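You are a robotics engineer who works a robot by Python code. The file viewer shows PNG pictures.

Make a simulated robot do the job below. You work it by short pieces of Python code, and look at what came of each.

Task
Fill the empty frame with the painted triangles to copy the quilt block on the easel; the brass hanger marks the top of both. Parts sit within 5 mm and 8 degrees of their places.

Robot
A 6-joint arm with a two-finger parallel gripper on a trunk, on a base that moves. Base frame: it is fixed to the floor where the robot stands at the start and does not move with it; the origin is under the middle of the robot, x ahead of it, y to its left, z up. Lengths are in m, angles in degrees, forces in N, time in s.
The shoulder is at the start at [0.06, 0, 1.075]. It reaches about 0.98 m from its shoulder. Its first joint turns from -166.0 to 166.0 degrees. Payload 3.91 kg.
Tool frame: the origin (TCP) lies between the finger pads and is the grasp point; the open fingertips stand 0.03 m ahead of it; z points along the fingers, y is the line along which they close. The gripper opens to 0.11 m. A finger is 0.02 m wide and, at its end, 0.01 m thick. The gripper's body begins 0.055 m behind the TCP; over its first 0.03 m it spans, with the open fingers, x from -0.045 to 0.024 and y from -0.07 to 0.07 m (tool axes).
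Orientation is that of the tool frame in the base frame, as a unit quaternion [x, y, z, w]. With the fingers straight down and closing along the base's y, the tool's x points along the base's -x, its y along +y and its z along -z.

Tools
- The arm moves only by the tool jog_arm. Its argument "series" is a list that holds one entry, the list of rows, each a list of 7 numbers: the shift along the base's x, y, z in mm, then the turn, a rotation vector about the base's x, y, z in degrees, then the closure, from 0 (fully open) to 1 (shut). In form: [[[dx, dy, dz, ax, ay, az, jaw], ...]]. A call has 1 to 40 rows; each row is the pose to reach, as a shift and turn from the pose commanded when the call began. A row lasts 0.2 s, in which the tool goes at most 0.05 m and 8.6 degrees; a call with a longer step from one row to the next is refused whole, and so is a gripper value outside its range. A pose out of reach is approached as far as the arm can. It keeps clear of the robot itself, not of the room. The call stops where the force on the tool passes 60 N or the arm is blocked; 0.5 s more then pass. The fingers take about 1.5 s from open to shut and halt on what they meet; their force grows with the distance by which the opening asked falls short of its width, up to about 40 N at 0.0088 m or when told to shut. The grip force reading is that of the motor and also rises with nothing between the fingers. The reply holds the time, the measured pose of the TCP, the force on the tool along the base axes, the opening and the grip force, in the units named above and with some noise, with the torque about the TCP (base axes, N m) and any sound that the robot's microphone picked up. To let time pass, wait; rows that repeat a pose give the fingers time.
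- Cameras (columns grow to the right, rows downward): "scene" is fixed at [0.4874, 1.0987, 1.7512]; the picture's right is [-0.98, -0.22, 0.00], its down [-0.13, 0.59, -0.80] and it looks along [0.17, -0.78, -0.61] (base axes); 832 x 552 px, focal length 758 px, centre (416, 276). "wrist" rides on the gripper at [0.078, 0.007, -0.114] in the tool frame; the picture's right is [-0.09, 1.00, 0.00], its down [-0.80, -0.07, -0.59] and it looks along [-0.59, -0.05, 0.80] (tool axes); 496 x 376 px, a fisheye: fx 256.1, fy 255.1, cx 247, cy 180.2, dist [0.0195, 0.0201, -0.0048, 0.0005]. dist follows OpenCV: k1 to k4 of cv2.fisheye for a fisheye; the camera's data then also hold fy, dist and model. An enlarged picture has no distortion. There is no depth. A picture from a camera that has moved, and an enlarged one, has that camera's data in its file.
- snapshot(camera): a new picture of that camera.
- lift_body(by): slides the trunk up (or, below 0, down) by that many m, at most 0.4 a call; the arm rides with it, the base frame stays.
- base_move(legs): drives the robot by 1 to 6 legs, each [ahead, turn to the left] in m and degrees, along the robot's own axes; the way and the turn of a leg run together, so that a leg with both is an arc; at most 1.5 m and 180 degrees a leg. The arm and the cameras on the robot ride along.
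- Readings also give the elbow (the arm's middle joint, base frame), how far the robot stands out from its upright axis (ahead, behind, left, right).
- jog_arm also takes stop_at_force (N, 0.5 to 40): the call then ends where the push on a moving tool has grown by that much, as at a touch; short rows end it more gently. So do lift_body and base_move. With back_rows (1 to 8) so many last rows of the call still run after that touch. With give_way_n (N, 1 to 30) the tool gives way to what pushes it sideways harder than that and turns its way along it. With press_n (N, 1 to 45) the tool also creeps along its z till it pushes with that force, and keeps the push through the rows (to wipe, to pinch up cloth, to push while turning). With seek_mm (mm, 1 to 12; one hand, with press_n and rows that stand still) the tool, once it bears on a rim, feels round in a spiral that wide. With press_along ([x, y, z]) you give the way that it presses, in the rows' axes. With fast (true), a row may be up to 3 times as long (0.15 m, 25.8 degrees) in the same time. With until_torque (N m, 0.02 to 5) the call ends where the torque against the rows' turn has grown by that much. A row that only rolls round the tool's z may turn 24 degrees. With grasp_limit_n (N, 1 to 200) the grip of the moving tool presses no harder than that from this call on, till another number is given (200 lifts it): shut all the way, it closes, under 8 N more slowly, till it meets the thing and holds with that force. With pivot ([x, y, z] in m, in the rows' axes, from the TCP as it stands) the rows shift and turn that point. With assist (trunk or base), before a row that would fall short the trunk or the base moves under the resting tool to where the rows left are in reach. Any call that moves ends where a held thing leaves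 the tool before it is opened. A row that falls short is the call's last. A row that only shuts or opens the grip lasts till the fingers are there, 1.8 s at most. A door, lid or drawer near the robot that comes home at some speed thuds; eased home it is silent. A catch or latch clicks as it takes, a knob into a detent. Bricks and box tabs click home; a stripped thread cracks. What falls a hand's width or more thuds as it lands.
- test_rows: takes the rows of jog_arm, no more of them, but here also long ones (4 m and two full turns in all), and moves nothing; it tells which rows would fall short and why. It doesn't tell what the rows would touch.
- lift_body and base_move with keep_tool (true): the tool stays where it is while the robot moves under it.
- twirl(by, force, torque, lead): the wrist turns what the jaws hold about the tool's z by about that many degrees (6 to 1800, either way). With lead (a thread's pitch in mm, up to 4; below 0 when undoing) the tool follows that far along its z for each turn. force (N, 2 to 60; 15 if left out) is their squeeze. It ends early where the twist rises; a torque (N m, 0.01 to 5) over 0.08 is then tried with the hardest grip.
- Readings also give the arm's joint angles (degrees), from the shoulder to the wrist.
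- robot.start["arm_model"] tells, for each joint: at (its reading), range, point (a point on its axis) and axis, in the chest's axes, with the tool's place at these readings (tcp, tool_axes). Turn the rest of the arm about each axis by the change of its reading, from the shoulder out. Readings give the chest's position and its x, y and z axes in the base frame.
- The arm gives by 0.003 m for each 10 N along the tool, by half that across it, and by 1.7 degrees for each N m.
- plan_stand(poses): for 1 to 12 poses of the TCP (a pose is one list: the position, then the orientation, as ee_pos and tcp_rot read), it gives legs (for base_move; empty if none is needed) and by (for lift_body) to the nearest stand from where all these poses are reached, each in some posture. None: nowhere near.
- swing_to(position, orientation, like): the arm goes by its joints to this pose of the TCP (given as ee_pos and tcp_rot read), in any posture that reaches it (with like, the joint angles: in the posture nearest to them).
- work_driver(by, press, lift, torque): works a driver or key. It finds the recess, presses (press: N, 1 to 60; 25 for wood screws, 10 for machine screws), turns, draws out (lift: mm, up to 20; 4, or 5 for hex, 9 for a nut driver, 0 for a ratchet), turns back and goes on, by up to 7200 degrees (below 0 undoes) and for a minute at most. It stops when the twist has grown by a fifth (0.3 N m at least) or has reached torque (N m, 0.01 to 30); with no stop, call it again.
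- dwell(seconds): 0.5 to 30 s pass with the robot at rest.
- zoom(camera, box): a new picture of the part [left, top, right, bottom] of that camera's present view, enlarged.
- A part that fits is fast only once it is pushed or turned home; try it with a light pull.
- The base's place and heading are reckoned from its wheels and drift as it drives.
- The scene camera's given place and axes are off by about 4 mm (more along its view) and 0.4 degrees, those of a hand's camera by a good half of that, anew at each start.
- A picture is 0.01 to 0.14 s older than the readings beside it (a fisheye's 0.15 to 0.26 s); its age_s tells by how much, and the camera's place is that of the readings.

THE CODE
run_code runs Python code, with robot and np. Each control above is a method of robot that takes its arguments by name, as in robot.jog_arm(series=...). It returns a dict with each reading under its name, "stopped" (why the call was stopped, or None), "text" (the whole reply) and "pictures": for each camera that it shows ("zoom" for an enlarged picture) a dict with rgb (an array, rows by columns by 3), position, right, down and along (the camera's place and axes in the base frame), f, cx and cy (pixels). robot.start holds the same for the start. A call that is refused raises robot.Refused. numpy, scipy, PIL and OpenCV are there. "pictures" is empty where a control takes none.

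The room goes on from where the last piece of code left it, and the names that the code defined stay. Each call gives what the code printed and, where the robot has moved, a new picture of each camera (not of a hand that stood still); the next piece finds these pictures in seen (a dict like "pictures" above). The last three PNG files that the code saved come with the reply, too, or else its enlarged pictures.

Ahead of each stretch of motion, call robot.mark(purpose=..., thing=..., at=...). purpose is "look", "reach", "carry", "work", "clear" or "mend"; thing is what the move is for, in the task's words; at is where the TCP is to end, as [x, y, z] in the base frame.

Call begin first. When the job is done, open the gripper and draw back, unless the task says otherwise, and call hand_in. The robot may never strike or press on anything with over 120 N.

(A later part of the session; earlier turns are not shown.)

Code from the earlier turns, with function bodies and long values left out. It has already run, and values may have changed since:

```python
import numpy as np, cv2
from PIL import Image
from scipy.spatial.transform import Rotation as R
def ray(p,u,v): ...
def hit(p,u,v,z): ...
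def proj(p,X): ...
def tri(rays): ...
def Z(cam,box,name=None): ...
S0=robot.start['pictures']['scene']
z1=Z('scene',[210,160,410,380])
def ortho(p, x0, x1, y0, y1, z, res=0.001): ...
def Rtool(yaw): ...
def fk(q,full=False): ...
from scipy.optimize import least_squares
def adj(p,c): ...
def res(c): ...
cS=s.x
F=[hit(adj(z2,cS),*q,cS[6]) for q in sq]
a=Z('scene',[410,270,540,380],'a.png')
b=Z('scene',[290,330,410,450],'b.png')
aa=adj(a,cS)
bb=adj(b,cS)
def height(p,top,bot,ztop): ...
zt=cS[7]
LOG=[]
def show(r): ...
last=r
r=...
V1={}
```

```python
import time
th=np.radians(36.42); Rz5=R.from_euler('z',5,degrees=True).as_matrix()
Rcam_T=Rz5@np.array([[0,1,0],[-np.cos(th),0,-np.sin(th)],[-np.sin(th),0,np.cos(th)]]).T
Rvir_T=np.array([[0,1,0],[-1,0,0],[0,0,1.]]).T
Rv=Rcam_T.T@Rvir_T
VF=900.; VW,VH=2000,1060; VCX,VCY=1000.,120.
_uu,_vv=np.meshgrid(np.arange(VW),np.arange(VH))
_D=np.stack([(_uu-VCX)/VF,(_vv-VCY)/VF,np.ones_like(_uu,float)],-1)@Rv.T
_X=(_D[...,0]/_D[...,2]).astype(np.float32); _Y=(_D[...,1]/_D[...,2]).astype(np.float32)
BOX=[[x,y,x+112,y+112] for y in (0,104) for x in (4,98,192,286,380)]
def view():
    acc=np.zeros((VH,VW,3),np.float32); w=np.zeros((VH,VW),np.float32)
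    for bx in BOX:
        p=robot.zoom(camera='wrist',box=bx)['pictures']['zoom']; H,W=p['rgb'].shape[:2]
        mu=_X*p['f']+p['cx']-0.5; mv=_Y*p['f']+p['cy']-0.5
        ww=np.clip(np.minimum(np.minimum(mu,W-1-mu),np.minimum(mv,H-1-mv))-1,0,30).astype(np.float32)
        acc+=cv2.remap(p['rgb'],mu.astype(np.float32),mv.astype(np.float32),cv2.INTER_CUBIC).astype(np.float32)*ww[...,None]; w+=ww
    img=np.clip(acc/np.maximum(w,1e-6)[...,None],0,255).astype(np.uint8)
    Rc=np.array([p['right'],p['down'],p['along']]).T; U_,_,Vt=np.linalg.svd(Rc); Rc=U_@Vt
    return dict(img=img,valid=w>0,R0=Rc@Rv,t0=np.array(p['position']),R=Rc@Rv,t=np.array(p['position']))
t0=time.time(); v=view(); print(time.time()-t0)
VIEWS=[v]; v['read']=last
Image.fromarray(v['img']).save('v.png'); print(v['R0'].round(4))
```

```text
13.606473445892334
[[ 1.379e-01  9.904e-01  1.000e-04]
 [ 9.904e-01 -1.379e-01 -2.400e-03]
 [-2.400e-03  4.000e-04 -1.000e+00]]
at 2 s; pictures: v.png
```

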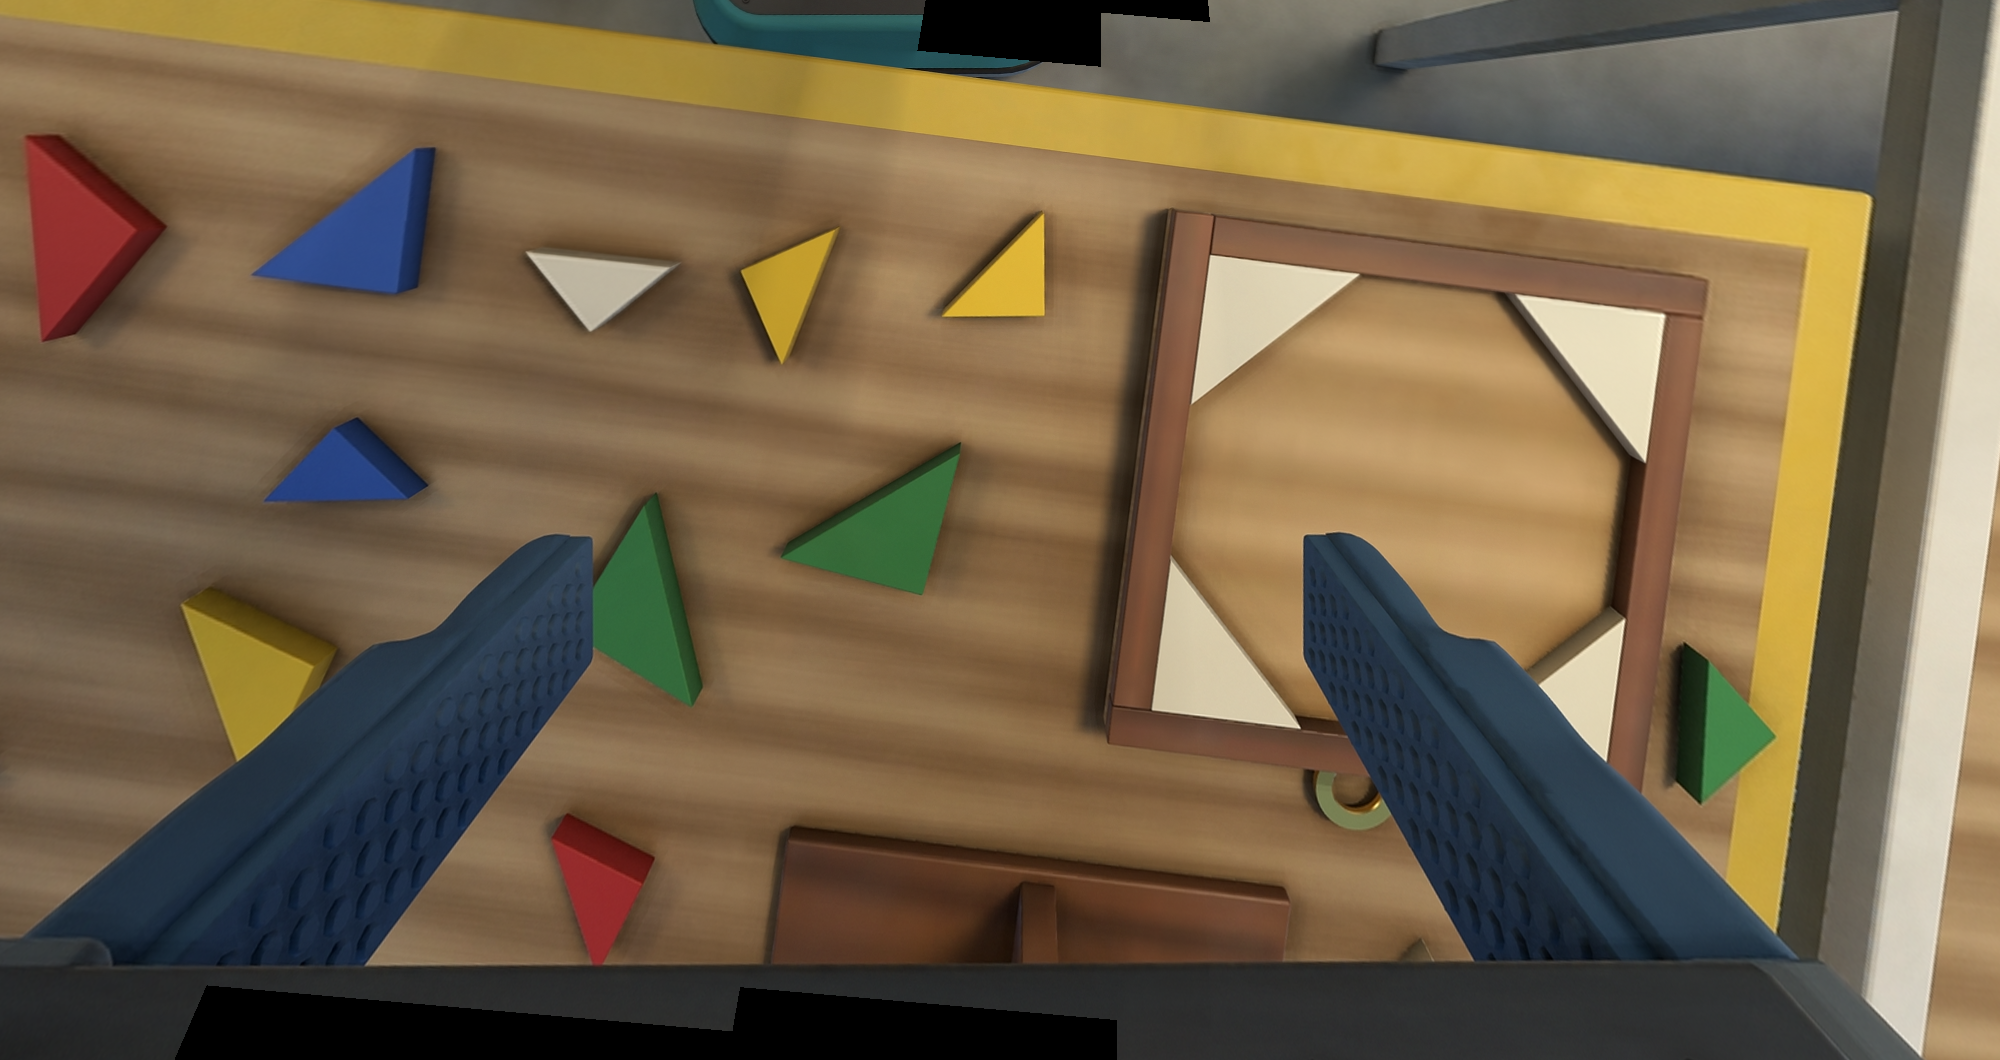

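```python
from scipy.ndimage import map_coordinates, gaussian_filter1d
from scipy.signal import find_peaks
for v in VIEWS: v.update(f=VF,cx=VCX,cy=VCY,w=0.1135)
def asview(p):
    Rc=np.array([p['right'],p['down'],p['along']]).T; U_,_,Vt=np.linalg.svd(Rc)
    return dict(img=p['rgb'],valid=np.ones(p['rgb'].shape[:2],bool),R=U_@Vt,t=np.array(p['position']),f=p['f'],cx=p['cx']-.5,cy=p['cy']-.5)
def vp(v,X):
    Y=(np.asarray(X)-v['t'])@v['R']; return np.stack([v['cx']+v['f']*Y[...,0]/Y[...,2],v['cy']+v['f']*Y[...,1]/Y[...,2]],-1)
def vhit(v,uv,z):
    uv=np.asarray(uv,float); d=np.stack([(uv[...,0]-v['cx'])/v['f'],(uv[...,1]-v['cy'])/v['f'],np.ones(uv.shape[:-1])],-1)@v['R'].T
    return v['t']+d*((z-v['t'][2])/d[...,2])[...,None]
def rot2(a): c,s=np.cos(a),np.sin(a); return np.array([[c,-s],[s,c]])
def triv(pose,H,z):
    # pose: hypotenuse middle x,y, direction to the apex (rad); counter-clockwise
    L=np.array([[0,H],[0,-H],[H,0]])@rot2(pose[2]).T+pose[:2]; return np.c_[L,np.full(3,z)]
def fingermask(w):
    m=np.zeros((VH,VW),np.uint8); c=np.array([0.0765,0.0083,-0.114])
    for s in (1,-1):
        for (z0,z1,y0,y1,xh) in [(0.031,0.008,0.011,0.016,0.0115),(0.012,-0.07,0.021,0.028,0.013)]:
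            P=np.array([[x,s*(w/2+y),z] for x in(-xh,xh) for (y,z) in((-0.001,z0),(y0,z0),(-0.001,z1),(y1,z1))])-c
            Y=P@Rvir_T; uv=np.c_[VCX+VF*Y[:,0]/Y[:,2],VCY+VF*Y[:,1]/Y[:,2]]
            cv2.fillConvexPoly(m,cv2.convexHull(uv.astype(np.int32)),1)
    m[955:]=1; return m>0
def occluded(v,X,prisms):
    o=np.zeros(X.shape[:-1],bool); d=v['t']-X
    for V,z0 in prisms:
        z1=V[0,2]; lo=np.maximum((z0-X[...,2])/d[...,2],0); hi=(z1-X[...,2])/d[...,2]
        if z1-X[...,2].max()<0.001: continue
        for i in range(len(V)):
            e=V[(i+1)%len(V),:2]-V[i,:2]; n=np.array([e[1],-e[0]])/np.linalg.norm(e)
            a=(X[...,:2]-V[i,:2])@n-0.0012; b=d[...,:2]@n; b=np.where(abs(b)<1e-9,1e-9,b); t=-a/b
            hi=np.where(b>0,np.minimum(hi,t),hi); lo=np.where(b<0,np.maximum(lo,t),lo)
        o|=lo<hi
    return o
def edges(v,V,rng=0.0025,prisms=(),nseg=6,span=(0.14,0.86),thr=1.3):
    out=[]
    if 'imf' not in v: v['imf']=v['img'].astype(np.float32)
    if 'ok' not in v: v['ok']=v['valid']&~fingermask(v['w']) if 'w' in v else v['valid']
    for i in range(len(V)):
        A,B=V[i],V[(i+1)%len(V)]; e=B-A; n=np.array([e[1],-e[0],0]); n/=np.linalg.norm(n)
        M=(A+B)/2; te=vp(v,B)-vp(v,A); te/=np.linalg.norm(te); dn=vp(v,M+n*0.001)-vp(v,M); sc=abs(dn[0]*te[1]-dn[1]*te[0])*1000
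        step=0.5/sc; off=np.arange(-rng-3/sc,rng+3/sc,step); bs=np.linspace(*span,nseg+1)
        for k in range(nseg):
            s=np.linspace(bs[k],bs[k+1],14); X=A+s[:,None,None]*e+off[None,:,None]*n; uv=vp(v,X)
            iu=np.round(uv).astype(int); h,w=v['ok'].shape
            if iu.min()<1 or iu[...,0].max()>w-2 or iu[...,1].max()>h-2: continue
            if not v['ok'][iu[...,1],iu[...,0]].all(): continue
            if len(prisms) and occluded(v,X[::13,::4],prisms).any(): continue
            pr=cv2.remap(v['imf'],uv[...,0].astype(np.float32),uv[...,1].astype(np.float32),cv2.INTER_LINEAR).mean(0)
            g=np.linalg.norm(gaussian_filter1d(pr,2.0,axis=0,order=1,mode='nearest'),axis=1)*2
            pk,_=find_peaks(g,height=thr)
            pk=[j for j in pk if g[j]>=0.3*g[j:j+9].max() and 3<j<len(g)-4]
            if not len(pk): continue
            j=pk[0]; dj=0.5*(g[j-1]-g[j+1])/(g[j-1]-2*g[j]+g[j+1])
            out.append((i,*vp(v,A+s.mean()*e+(off[j]+dj*step)*n),g[j]))
    return np.array(out).reshape(-1,4)
def eres(v,V,E):
    if not len(E): return np.zeros(0)
    X=vhit(v,E[:,1:3],V[0,2]); i=E[:,0].astype(int); A=V[i,:2]; e=V[(i+1)%len(V),:2]-A
    n=np.c_[e[:,1],-e[:,0]]/np.linalg.norm(e,axis=1)[:,None]; return ((X[:,:2]-A)*n).sum(1)*1000
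def fit_tri(v,pose,H,z,prisms=(),rngs=(0.003,0.0018,0.0012),freeH=False,thr=1.3):
    x=np.r_[pose,H]; x0=x.copy()
    for rg in rngs:
        E=edges(v,triv(x[:3],x[3],z),rg,prisms,thr=thr)
        f=lambda y: np.r_[eres(v,triv(y[:3],y[3],z),E),(y[:3]-x0[:3])*[10,10,0.3],(y[3]-H)*(10 if freeH else 1e5)]
        x=least_squares(f,x,loss='cauchy',f_scale=rg*150,x_scale=[1e-3,1e-3,2e-2,1e-3]).x
    return x,E,eres(v,triv(x[:3],x[3],z),E)
def overlay(v,items,name,crop=None,sc=1):
    im=v['img'].copy(); o=np.zeros(2)
    if crop is not None: im=im[crop[1]:crop[3],crop[0]:crop[2]]; o=np.array(crop[:2])
    im=cv2.resize(im,None,fx=sc,fy=sc,interpolation=cv2.INTER_CUBIC)
    tf=lambda uv:(((uv-o+.5)*sc-.5)*16).astype(np.int32)
    for V,E in items:
        if V is not None: cv2.polylines(im,[tf(vp(v,V))],True,(255,0,255),1,cv2.LINE_AA,4)
        if E is not None:
            for q in E: cv2.circle(im,tuple(int(a) for a in tf(q[1:3])),32,(0,255,255),-1,cv2.LINE_AA,4)
    Image.fromarray(im).save(name)
HL,HS=0.04765,0.03315
# top-face corners read off the scene map (hyp end, hyp end, apex)
raw={'Gs1':[(256,141),(220,203),(219,169)],'Cs1':[(378,178),(332,222),(333,176)],'Gs2':[(199,282),(188,346),(166,309)],
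'GL1':[(602,453),(520,487),(541,428)],'GL2':[(655,391),(663,486),(707,434)],'Ys1':[(515,552),(465,591),(467,547)],'Ys2':[(593,542),(560,598),(606,585)],
'Cs2':[(640,595),(703,608),(679,569)],'BL1':[(827,617),(745,661),(765,599)],'RL1':[(929,601),(924,694),(879,645)],'Cs3':[(976,657),(1042,664),(1005,691)],
'Rs1':[(1003,558),(1053,601),(1005,604)],'Bs1':[(771,506),(837,512),(801,541)],'YL1':[(865,379),(884,470),(828,434)],'RL2':[(1000,402),(1071,467),(1066,400)],
'Rs2':[(717,276),(728,340),(690,312)],'BL2':[(783,189),(872,203),(820,244)],'YL2':[(991,265),(926,333),(925,266)],'Bs2':[(1035,314),(1092,281),(1080,324)],'Cs4':[(1171,296),(1164,361),(1136,325)]}
PC={}
for k,q in raw.items():
    q=np.array([[1.15-b/1000,0.55-a/1000] for a,b in q]); m=(q[0]+q[1])/2; d=q[2]-m
    PC[k]=dict(pose=np.r_[m,np.arctan2(d[1],d[0])],H=HL if k[1]=='L' else HS)
ZP=cS[7]; SV={}
for k,pc in PC.items():
    uv=proj(adj(S0,cS),triv(pc['pose'],pc['H'],ZP).mean(0))[0]
    x0=int(uv[0])-69; y0=int(uv[1])-46
    sv=asview(adj(robot.zoom(camera='scene',box=[x0,y0,x0+138,y0+92])['pictures']['zoom'],cS)); SV[k]=sv
    x,E,rs=fit_tri(sv,pc['pose'],pc['H'],ZP,rngs=(0.005,0.003,0.002),freeH=True,thr=2); sv['E']=E
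    print(k,len(E),np.round(x[:2],4),round(np.degrees(x[2]),1),round(x[3]*1000,2),'rms',rs.std().round(2),'med',np.median(abs(rs)).round(2)); pc['pose']=x[:3]
tiles=[]
for k,pc in PC.items():
    overlay(SV[k],[(triv(pc['pose'],pc['H'],ZP),SV[k]['E'])],'t.png',(256,166,576,386)); tiles.append(np.array(Image.open('t.png')))
Image.fromarray(np.vstack([np.hstack(tiles[i*5:i*5+5]) for i in range(4)])).save('t.png')
```

```text
Gs1 18 [0.9808 0.3099] 60.7 33.53 rms 0.25 med 0.02
Cs1 18 [0.9488 0.1964] 42.9 33.52 rms 0.03 med 0.02
Gs2 18 [0.8373 0.358 ] 78.7 32.58 rms 0.24 med 0.03
GL1 18 [ 0.6787 -0.009 ] 22.0 48.1 rms 0.02 med 0.02
GL2 18 [ 0.7114 -0.1076] -84.6 48.22 rms 0.04 med 0.02
Ys1 18 [0.5769 0.0627] 37.1 33.53 rms 0.02 med 0.01
Ys2 18 [ 0.58   -0.0239] -119.6 33.73 rms 0.02 med 0.02
Cs2 18 [ 0.5488 -0.1178] -14.3 33.68 rms 0.04 med 0.02
BL1 18 [ 0.5095 -0.2356] 29.5 48.11 rms 0.03 med 0.02
RL1 18 [ 0.5022 -0.3746] 86.6 47.83 rms 0.02 med 0.01
Cs3 18 [ 0.4914 -0.4584] 172.1 33.73 rms 0.06 med 0.03
Rs1 18 [ 0.5707 -0.4763] 139.7 33.64 rms 0.06 med 0.04
Bs1 18 [ 0.6414 -0.2533] 173.0 33.51 rms 0.05 med 0.04
YL1 18 [ 0.7254 -0.321 ] 101.7 48.21 rms 0.04 med 0.03
RL2 18 [ 0.7137 -0.4816] -41.0 48.07 rms 0.06 med 0.03
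Rs2 18 [ 0.8421 -0.1705] 100.2 33.51 rms 0.05 med 0.04
BL2 18 [ 0.9539 -0.2754] 170.8 48.04 rms 0.04 med 0.02
YL2 18 [ 0.8502 -0.4064] 47.1 48.12 rms 0.05 med 0.03
Bs2 18 [ 0.8546 -0.5107] -152.5 33.33 rms 0.03 med 0.02
Cs4 18 [ 0.8214 -0.6151] 84.3 33.87 rms 0.05 med 0.02
at 2 s; pictures: t.png
```

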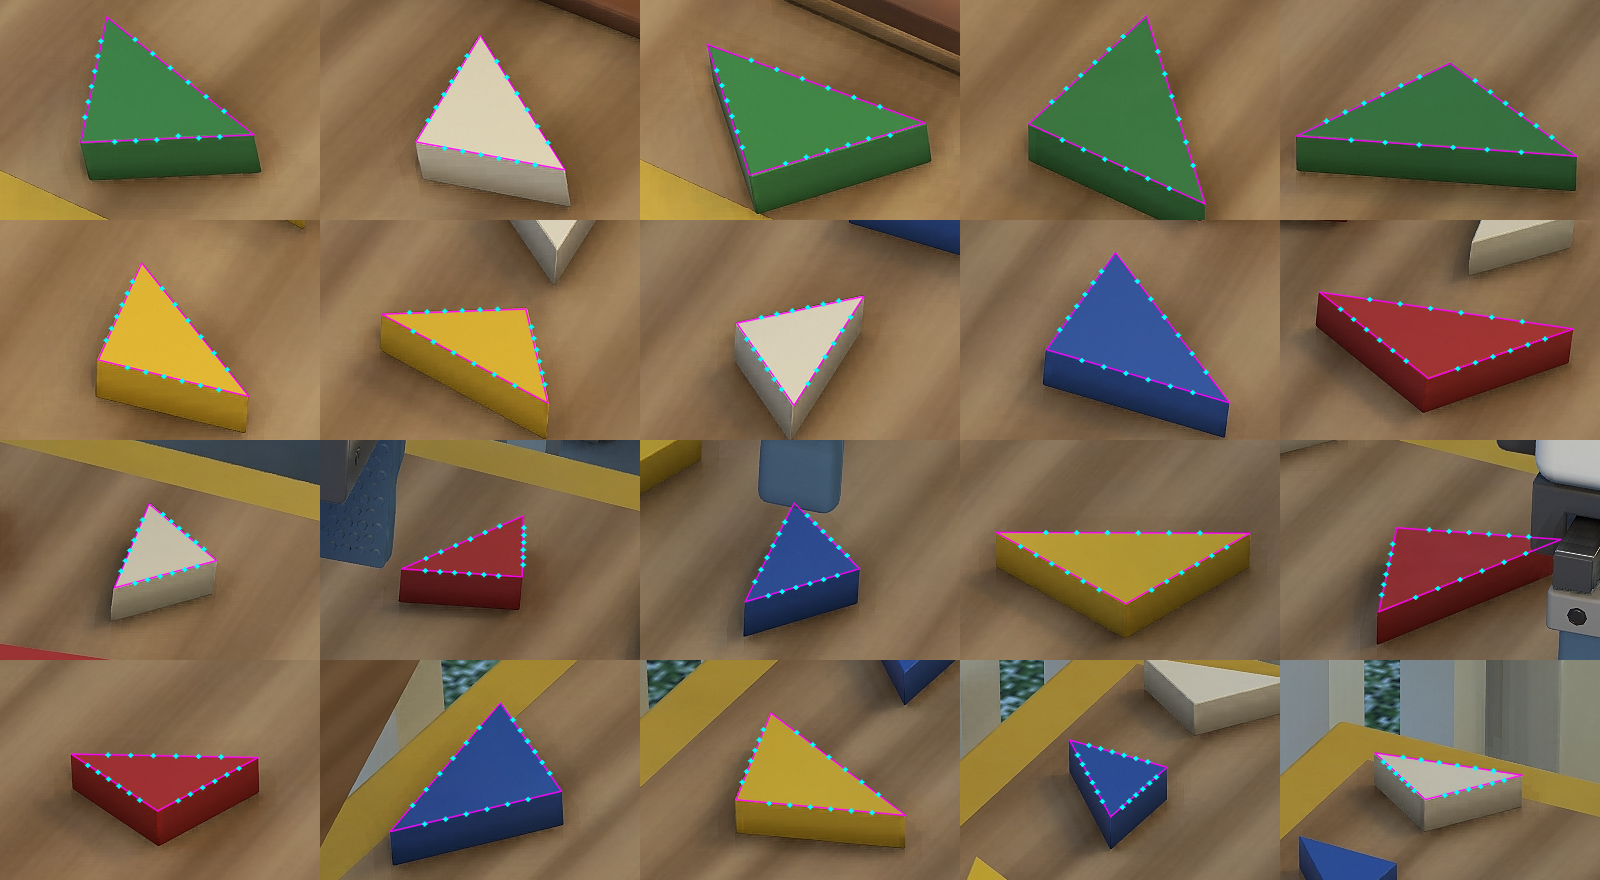

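```python
def cornerV(fp,h,Hc,z,k):
    a=fp[2]+np.pi/4+k*np.pi/2; r_=h*np.sqrt(2)-Hc
    return triv(np.r_[fp[:2]+r_*np.array([np.cos(a),np.sin(a)]),a],Hc,z)
FP=np.r_[np.mean(F,0)[:2],np.radians(-15.5)]; hF=0.10425; HC=0.0484; ZC=cS[6]
SC={}
for k in range(4):
    V=cornerV(FP,hF,HC,ZC,k); uv=proj(adj(S0,cS),V.mean(0))[0]; x0=int(uv[0])-69; y0=int(uv[1])-46
    sv=asview(adj(robot.zoom(camera='scene',box=[x0,y0,x0+138,y0+92])['pictures']['zoom'],cS)); sv['E']=edges(sv,V,0.002,thr=2); SC[k]=sv
    print(k,eres(sv,V,sv['E']).round(2))
v=VIEWS[0]
# rough pose of the hand view from clicked corners
cl=[(cornerV(FP,hF,HC,ZC,2)[2],(1211,255)),(cornerV(FP,hF,HC,ZC,1)[2],(1665,314)),(cornerV(FP,hF,HC,ZC,3)[2],(1152,710)),
 (triv(PC['GL1']['pose'],0.048,ZP)[2],(923,595)),(triv(PC['Cs2']['pose'],0.0335,ZP)[2],(590,332)),(triv(PC['BL1']['pose'],0.048,ZP)[2],(397,293)),(triv(PC['Gs2']['pose'],0.0335,ZP)[2],(1776,736))]
def moved(v,d):
    u=dict(v); u['R']=R.from_rotvec(d[:3]).as_matrix()@v['R']; u['t']=v['t']+d[3:]; return u
s=least_squares(lambda d:np.concatenate([vp(moved(v,d),X)-uv for X,uv in cl]),np.zeros(6)); print(np.degrees(s.x[:3]),s.x[3:],s.fun.round(1))
v.update(moved(v,s.x))
HL,HS=0.0481,0.03355
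for pc in PC.values(): pc['H']=HL if pc['H']>0.04 else HS
it=[]; v['obs']={}
for k,pc in PC.items():
    V=triv(pc['pose'],pc['H'],ZP); E=edges(v,V,0.003)
    if len(E)>=6: v['obs'][k]=E; it.append((V,E)); print(k,len(E),eres(v,V,E).round(1))
for k in range(4):
    V=cornerV(FP,hF,HC,ZC,k); E=edges(v,V,0.003); v['obs'][k]=E; it.append((V,E)); print(k,eres(v,V,E).round(1))
overlay(v,it,'v.png')
```

```text
0 [-0.08 -0.09 -0.1  -0.11 -0.09 -0.08  0.04 -0.   -0.03 -0.02 -0.04 -0.07
  0.63  0.61  0.58  0.53  0.5   0.47]
1 [ 0.23  0.17  0.12  0.08  0.04  0.01  0.4   0.4   0.35  0.39  0.38  0.33
 -0.05 -0.08 -0.09 -0.11 -0.14 -0.14]
2 [ 0.23  0.24  0.28  0.2   0.24  0.23 -0.23 -0.24 -0.29 -0.27 -0.27 -0.34
  0.53  0.52  0.49  0.48  0.45  0.45]
3 [ 0.33  0.23  0.15  0.08 -0.05 -0.07  0.3   0.28  0.26  0.27  0.26  0.24
  0.34  0.31  0.28  0.26  0.24  0.22]
[ 0.19813017  0.23120233 -0.16012372] [-7.71045144e-04  4.29753049e-05 -3.19356980e-04] [ 0.9 -0.1 -0.4 -0.2  1.3 -1.2 -1.5 -0.3 -0.2 -0.1  0.1  0.9 -0.2  1. ]
Gs2 10 [-0.5 -0.5 -0.2 -0.1  0.3  0.3  0.4  0.4  0.5  0.4]
GL1 18 [-0.1 -0.2 -0.2 -0.2 -0.3 -0.3  0.3  0.3  0.2  0.3  0.3  0.3  0.1  0.1
  0.1  0.1  0.1  0.1]
GL2 12 [-0.3 -0.3 -0.3 -0.3 -0.3 -0.3  0.   0.   0.5  0.5  0.5  0.5]
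Ys1 18 [ 0.2  0.2  0.1  0.1  0.1  0.1 -0.3 -0.3 -0.3 -0.3 -0.3 -0.4  0.2  0.2
  0.2  0.3  0.2  0.2]
Ys2 18 [-0.1 -0.1 -0.1 -0.1 -0.1 -0.1  0.7  0.7  0.7  0.7  0.7  0.7 -0.1 -0.1
 -0.1 -0.  -0.  -0.1]
Cs2 18 [ 0.4  0.4  0.3  0.3  0.3  0.3  0.1  0.1  0.1  0.   0.   0.  -0.  -0.
 -0.  -0.  -0.  -0.1]
BL1 18 [ 0.7  0.7  0.7  0.7  0.7  0.7 -0.  -0.1 -0.2 -0.2 -0.2 -0.2 -0.6 -0.6
 -0.7 -0.6 -0.7 -0.7]
RL1 18 [ 1.   0.9  0.9  0.8  0.7  0.6 -0.7 -0.7 -0.8 -0.7 -0.8 -0.8 -0.6 -0.6
 -0.7 -0.6 -0.6 -0.7]
Bs1 18 [ 0.2  0.2  0.2  0.2  0.2  0.2 -0.2 -0.3 -0.3 -0.4 -0.4 -0.5  0.2  0.2
  0.2  0.2  0.1  0.1]
YL1 6 [ 0.2  0.2 -0.5 -0.4 -0.3 -0.4]
Rs2 16 [ 0.1  0.1  0.1  0.2  0.2  0.5  0.5  0.6  0.5  0.5 -0.5 -0.5 -0.5 -0.5
 -0.5 -0.5]
0 [-0.5]
1 [ 0.2  0.2  0.2  0.2  0.1  0.1 -0.2 -0.2 -0.1 -0.1 -0.   0.   0.4  0.3
  0.3  0.3  0.3  0.2]
2 [-0.4 -0.5 -0.4 -0.5 -0.4 -0.4  0.1  0.1  0.1  0.1  0.1  0.1  0.9  0.9
  0.9  0.9  0.9  0.9]
3 [-0.5 -0.6 -0.6 -0.7 -0.7 -0.7  0.9  0.9  0.9  1.   1.   0.9  0.4  0.4
  0.3  0.3  0.3  0.2]
at 2 s; pictures: v.png
```

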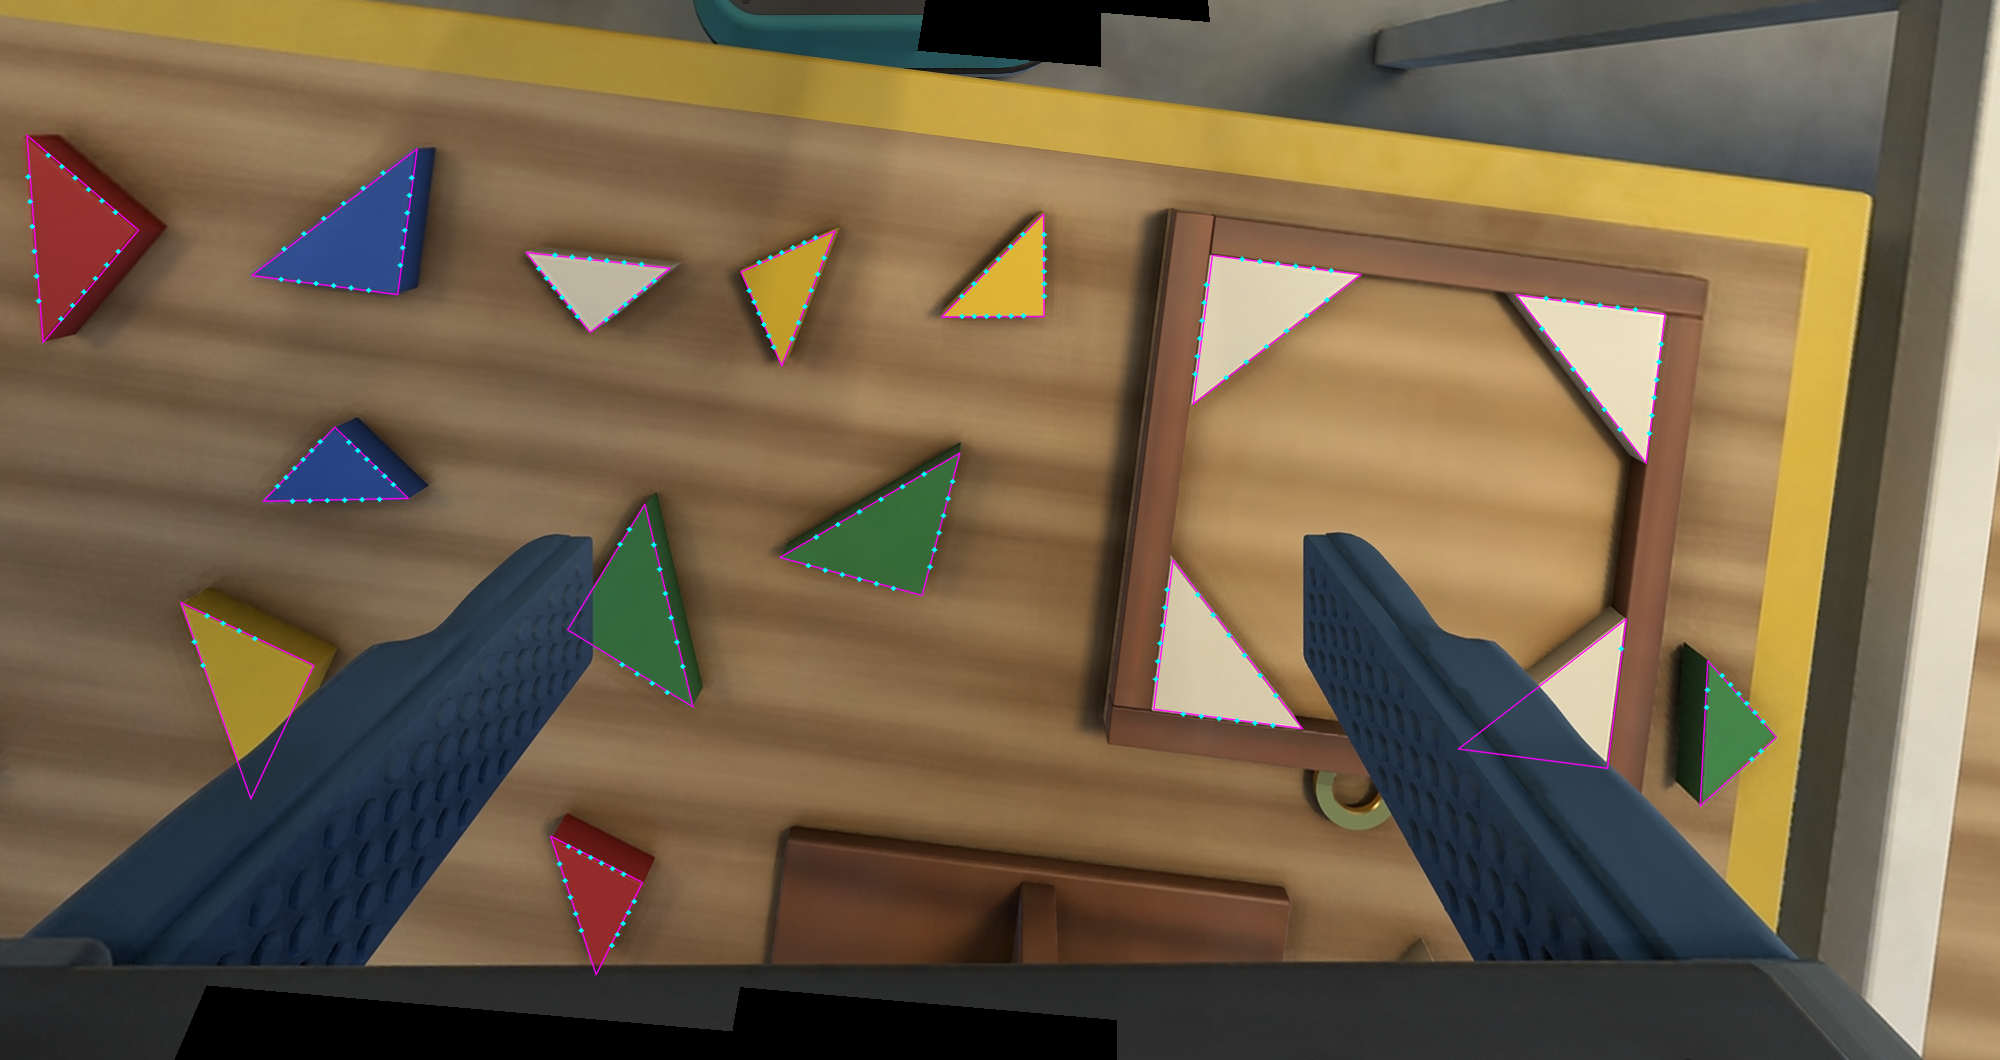

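```python
from scipy.sparse import lil_matrix
SVS={**SV,**SC}
for sv in SVS.values(): sv['R1']=sv['R'].copy(); sv['t1']=sv['t'].copy()
keys=list(PC)
G=dict(ds=np.zeros(6),mount=np.zeros(6),HL=HL,HS=HS,FP=FP.copy(),hF=hF,HC=HC,ZC=ZC,ZP=ZP,bias=0.)
def BA(views):
    x0=np.r_[G['ds'],G['mount'],G['HL'],G['HS'],G['FP'],G['hF'],G['HC'],G['ZC'],G['ZP'],G['bias'],np.concatenate([PC[k]['pose'] for k in keys])]
    n0=len(x0); x0=np.r_[x0,np.concatenate([np.r_[R.from_matrix(v['R']@v['R0'].T).as_rotvec(),v['t']-v['t0']] for v in views])]
    def geo(x,k):
        if isinstance(k,int): return cornerV(x[14:17],x[17],x[18],x[19],k)
        i=22+3*keys.index(k); return triv(x[i:i+3],x[12] if k[1]=='L' else x[13],x[20])
    def f(x):
        Rs=R.from_rotvec(x[:3]).as_matrix(); r=[(x[:3]+cS[:3])/np.radians(0.6),(x[3:6]+cS[3:6])/0.005,x[6:9]/np.radians(0.25),x[9:12]/0.0025,[x[21]/0.1]]
        for k,sv in SVS.items():
            u=dict(sv); u['R']=Rs@sv['R1']; u['t']=sv['t1']+x[3:6]; e=(eres(u,geo(x,k),sv['E'])-x[21])/0.08; r.append(e/np.sqrt(np.sqrt(1+e*e)))
        for j,v in enumerate(views):
            d=x[n0+6*j:n0+6*j+6]; u=dict(v); u['R']=R.from_rotvec(d[:3]).as_matrix()@v['R0']; u['t']=v['t0']+d[3:]
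            r+=[(d[:3]-v['R0']@x[6:9])/np.radians(0.15),(d[3:]-v['R0']@x[9:12])/0.0007]
            for k,E in v['obs'].items():
                e=eres(u,geo(x,k),E)/0.06; r.append(e/np.sqrt(np.sqrt(1+e*e)))
        return np.concatenate(r)
    s=least_squares(f,x0,x_scale='jac',max_nfev=40); x=s.x
    G.update(ds=x[:6],mount=x[6:12],HL=x[12],HS=x[13],FP=x[14:17],hF=x[17],HC=x[18],ZC=x[19],ZP=x[20],bias=x[21])
    for i,k in enumerate(keys): PC[k]['pose']=x[22+3*i:25+3*i]; PC[k]['H']=G['HL'] if k[1]=='L' else G['HS']
    for sv in SVS.values(): sv['R']=R.from_rotvec(x[:3]).as_matrix()@sv['R1']; sv['t']=sv['t1']+x[3:6]
    for j,v in enumerate(views):
        d=x[n0+6*j:n0+6*j+6]; v['R']=R.from_rotvec(d[:3]).as_matrix()@v['R0']; v['t']=v['t0']+d[3:]
        print('view',j,'rot',np.degrees(v['R0'].T@d[:3]).round(2),'t',(v['R0'].T@d[3:]*1000).round(1))
    print('rms',s.fun.std().round(2),{k:np.round(np.array(G[k])*1000,2) for k in G})
def scview(p):
    sv=asview(adj(p,cS)); sv['R']=R.from_rotvec(G['ds'][:3]).as_matrix()@sv['R']; sv['t']=sv['t']+G['ds'][3:]; return sv
BA(VIEWS)
UV=rot2(G['FP'][2])
e1=scview(z1)
print('base uv',[(vhit(e1,q,G['ZP']-0.007)[:2]@UV).round(3) for q in [(422,511),(586,331),(226,440)]])
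for zt in (1.02,1.03,1.04,1.05,1.06,1.07,1.08): print(zt,[(vhit(e1,q,zt)[:2]@UV).round(3) for q in [(321,210),(519,45),(334,218),(535,56),(464,97)]])
for zt in (0.82,0.83): print(zt,[(vhit(e1,q,zt)[:2]@UV).round(3) for q in [(232,412),(248,423)]])
```

```text
view 0 rot [-0.03  0.24  0.01] t [ 2.4  0.8 -0.3]
rms 0.82 {'ds': array([ 2.98, -2.39,  3.93, -2.85, -8.27,  2.26]), 'mount': array([-0.41,  3.13,  0.14,  2.19,  0.74, -0.32]), 'HL': np.float64(47.51), 'HS': np.float64(33.21), 'FP': array([ 715.34,  236.31, -266.78]), 'hF': np.float64(103.61), 'HC': np.float64(48.26), 'ZC': np.float64(828.8), 'ZP': np.float64(823.72), 'bias': np.float64(31.18)}
base uv [array([0.818, 0.391]), array([0.82 , 0.156]), array([0.992, 0.395])]
1.02 [array([0.911, 0.345]), array([0.912, 0.088]), array([0.898, 0.349]), array([0.892, 0.097]), array([0.907, 0.174])]
1.03 [array([0.901, 0.356]), array([0.902, 0.103]), array([0.888, 0.36 ]), array([0.882, 0.112]), array([0.897, 0.187])]
1.04 [array([0.891, 0.368]), array([0.892, 0.118]), array([0.878, 0.371]), array([0.872, 0.126]), array([0.887, 0.201])]
1.05 [array([0.881, 0.379]), array([0.882, 0.132]), array([0.868, 0.383]), array([0.863, 0.141]), array([0.877, 0.215])]
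1.06 [array([0.872, 0.39 ]), array([0.872, 0.147]), array([0.859, 0.394]), array([0.853, 0.156]), array([0.867, 0.228])]
1.07 [array([0.862, 0.402]), array([0.862, 0.162]), array([0.849, 0.405]), array([0.843, 0.17 ]), array([0.857, 0.242])]
1.08 [array([0.852, 0.413]), array([0.852, 0.177]), array([0.839, 0.417]), array([0.834, 0.185]), array([0.847, 0.256])]
0.82 [array([1.006, 0.37 ]), array([0.987, 0.375])]
0.83 [array([0.997, 0.379]), array([0.978, 0.383])]
at 2 s; pictures: none, as the robot has not moved
```

```python
def Rof(yaw,tilt=0.): return R.from_euler('z',yaw,degrees=True)*R.from_quat([0,1,0,0])*R.from_euler('y',tilt,degrees=True)
CMD=np.array([0.5878,0.0560,1.1222,-7.95,0.,0.])  # x y z yaw tilt jaw
def plan(wps,vmax=0.042,wmax=8.0,blend=0.03,ease=2.0,jmax=0.14):
    W=np.array([CMD]+[np.array(w,float) for w in wps]); pts=[W[0]]
    for i in range(1,len(W)-1):
        la=np.linalg.norm((W[i]-W[i-1])[:3]); lb=np.linalg.norm((W[i+1]-W[i])[:3])
        a=W[i]+(W[i-1]-W[i])*min(0.5,blend/max(la,1e-6)); b=W[i]+(W[i+1]-W[i])*min(0.5,blend/max(lb,1e-6))
        pts+=[(1-t)**2*a+2*t*(1-t)*W[i]+t*t*b for t in np.linspace(0,1,12)]
    P=np.array(pts+[W[-1]]); d=np.diff(P,axis=0)
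    c=np.max([np.linalg.norm(d[:,:3],axis=1)/vmax,np.hypot(d[:,3],d[:,4])/wmax,abs(d[:,5])/jmax],axis=0)+1e-9; s=np.r_[0,np.cumsum(c)]
    n=int(np.ceil(s[-1]+ease*0.8)); k=np.arange(n)+0.5; vel=np.minimum(1,np.minimum(k,n-k)/max(ease,1e-6))
    while s[-1]/vel.sum()>1.0: n+=1; k=np.arange(n)+0.5; vel=np.minimum(1,np.minimum(k,n-k)/max(ease,1e-6))
    t=np.cumsum(vel)/vel.sum()*s[-1]
    return np.stack([np.interp(t,s,P[:,j]) for j in range(6)],1)
def torows(Q):
    R0=Rof(*CMD[3:5]).inv()
    return [[*map(float,(q[:3]-CMD[:3])*1000),*map(float,(Rof(*q[3:5])*R0).as_rotvec(degrees=True)),float(np.clip(q[5],0,1))] for q in Q]
def run(Q,**kw):
    global CMD,last
    r=robot.jog_arm(series=[torows(Q)],**kw); last=r; CMD=np.array(Q[-1],float); LOG.append((CMD.copy(),{k:r[k] for k in r if k!='pictures'}))
    er=(np.array(r['ee_pos'])-CMD[:3])*1000; ea=(R.from_quat(r['tcp_rot'])*Rof(*CMD[3:5]).inv()).as_rotvec(degrees=True)
    print('t',r['clock'],'rows',len(Q),'stopped',r['stopped'],'err',er.round(1),ea.round(2),'F',r['force'],'w',r['gripper_width'],r['grasp_force'],'q',r['joint angles'],'chest z',r['chest position'][2])
    extra=[l for l in r['text'].split('\n') if l.split(':')[0] not in robot.start]
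    if extra: print('  ',extra)
    return r
def test(Q): print(robot.test_rows(series=[torows(Q)])['text'])
def xy(u,v): return rot2(G['FP'][2])@np.array([u,v])
tgt=[*xy(0.905,0.30),1.158,150,0,0]
Q=plan([[*xy(0.70,0.245),1.158,55,0,0],tgt],blend=0.1); print(len(Q)); test(Q)
```

```text
22
every row is in reach
at 2 s; pictures: scene, wrist
```

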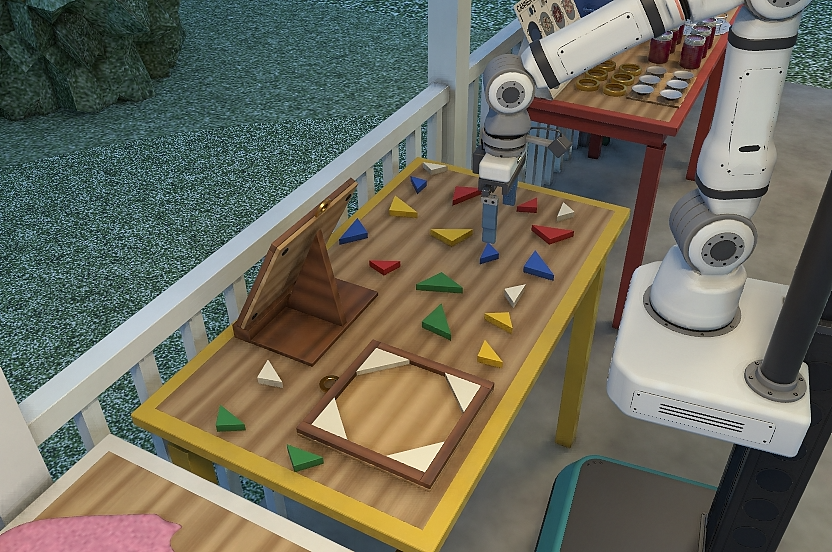

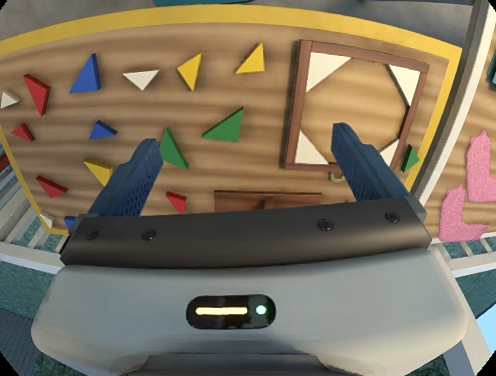

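```python
robot.mark(purpose='look',thing='quilt block on the easel',at=[float(a) for a in tgt[:3]])
r=run(Q)
def look():
    v=view(); v.update(f=VF,cx=VCX,cy=VCY,w=last['gripper_width']+0.0035,cmd=CMD.copy(),read={k:last[k] for k in last if k!='pictures'}); return v
v=look(); VE=v; Image.fromarray(v['img']).save('v.png')
```

```text
t 7.0 rows 22 stopped None err [ 1.6  1.9 -1.2] [-0.   -0.    0.34] F [-0.8, -0.1, 0.2] w 0.11 0.0 q [-13.5, 54.0, 0.0, 29.0, 0.0, 97.1, -144.6] chest z 1.0755
   ["joints allow a turn about the tool's z of: [310.0, -20.0]"]
at 7 s; pictures: scene, wrist, v.png
```

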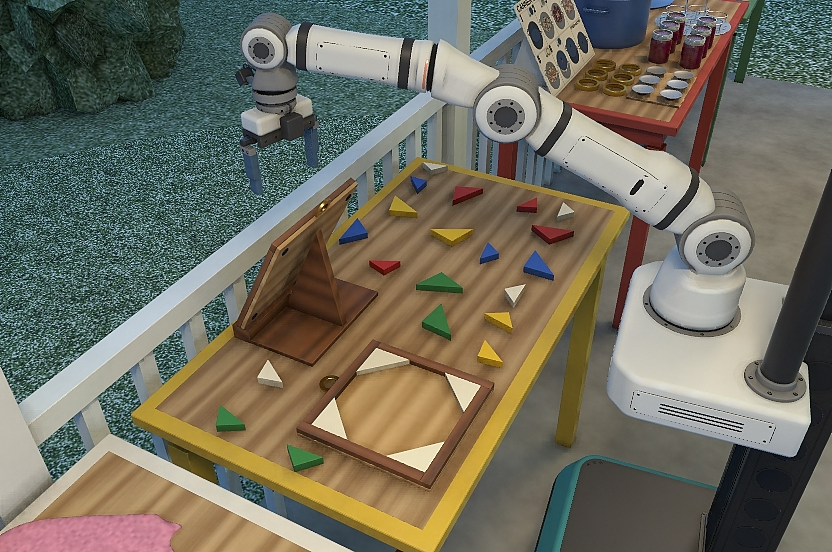

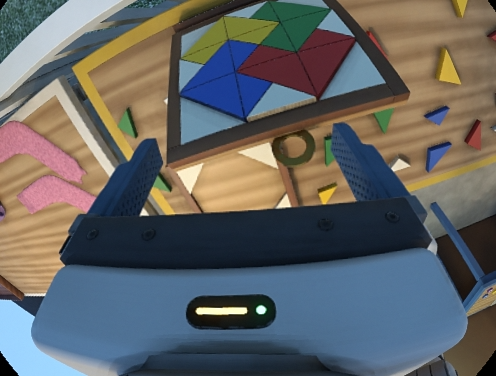

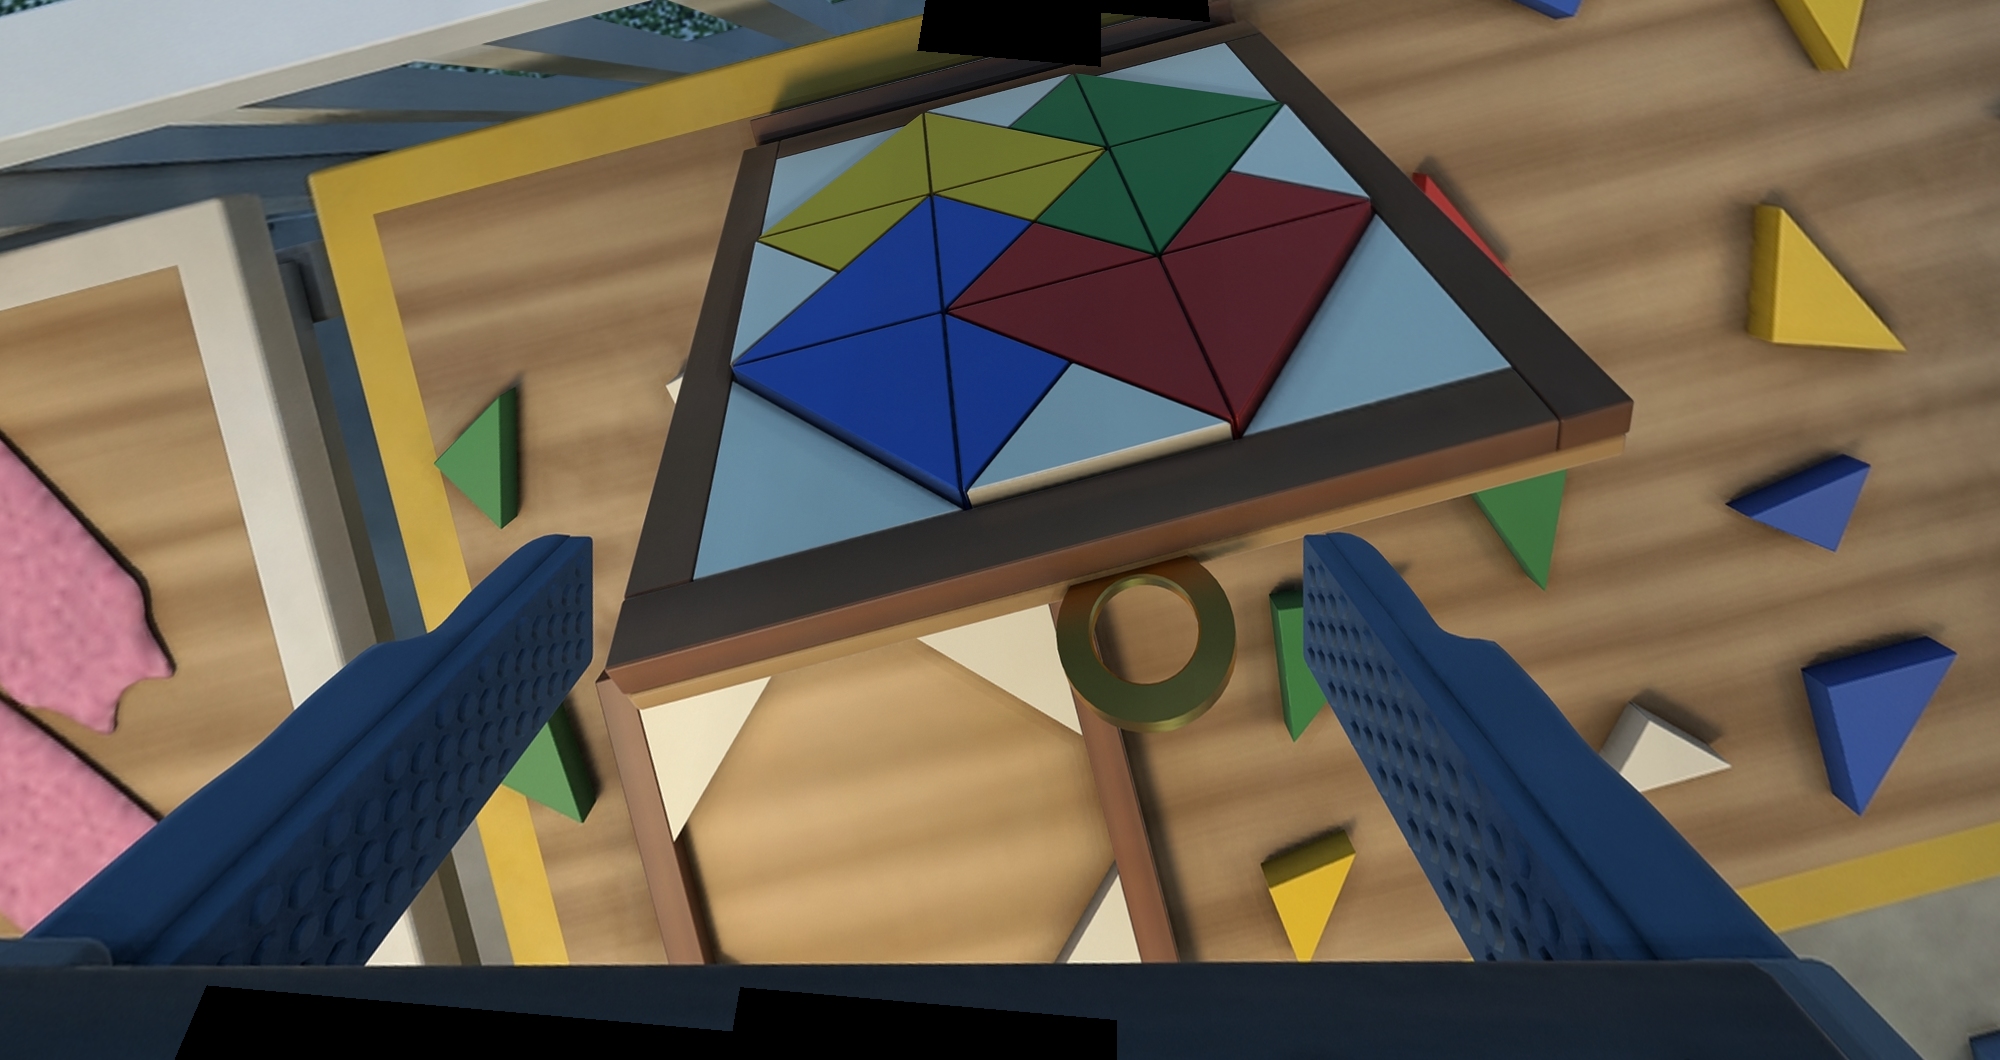

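```python
src=np.float32([(1511,366),(692,581),(776,158),(1226,42)]) # upright: TL,TR,BR,BL
dst=np.float32([(100,150),(700,150),(700,750),(100,750)])
Hm=cv2.getPerspectiveTransform(src,dst); print('not mirrored:',cv2.contourArea(src,True)*cv2.contourArea(dst,True)>0)
pat=cv2.warpPerspective(VE['img'],Hm,(800,820))
# places: hypotenuse middle (right, up; in cells) and direction to the apex (deg, in right/up axes)
SL={}
base={'cor':((-1,1),-45,'L'),'sideL':((0,1),-135,'L'),'cream':((0,1.5),-90,'s'),'sideS':((-1,0.5),-90,'s'),'mid':((-0.5,0),0,'s')}
for i,col in enumerate('RBYG'):   # clockwise from top left
    Rk=rot2(-i*np.pi/2)
    for n,(m,a,sz) in base.items():
        SL[n+col]=dict(m=Rk@np.array(m,float),a=np.radians(a-90*i),sz=sz,col='C' if n=='cream' else col)
colr=dict(R=(200,30,30),B=(30,60,220),Y=(230,200,30),G=(30,150,50),C=(240,235,210))
mine=np.zeros_like(pat)
for n,s_ in SL.items():
    V=triv(np.r_[s_['m'],s_['a']],0.7071 if s_['sz']=='L' else 0.5,0)[:,:2]; P=np.c_[400+V[:,0]*200,450-V[:,1]*200].astype(np.int32)
    cv2.fillPoly(mine,[P],colr[s_['col']]); cv2.polylines(mine,[P],True,(0,0,0),2); c=P.mean(0).astype(int); cv2.putText(mine,n,(int(c[0])-30,int(c[1])),0,0.55,(0,0,0),2)
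Image.fromarray(np.hstack([pat,mine])).save('pat.png')
v=VE
cl=[(triv(PC[k]['pose'],PC[k]['H'],G['ZP'])[2],uv) for k,uv in [('Gs1',(435,463)),('YL1',(1777,342)),('Bs1',(1837,551)),('BL1',(1826,688))]]+[(cornerV(G['FP'],G['hF'],G['HC'],G['ZC'],0)[0],(674,840))]
print([ (vp(v,X)-uv).round(1) for X,uv in cl])
```

```text
not mirrored: True
[array([11.6, 23.2]), array([ 5.7, 21.9]), array([10.1, 22.9]), array([13. , 20.9]), array([12.2, 23.3])]
at 7 s; pictures: pat.png
```

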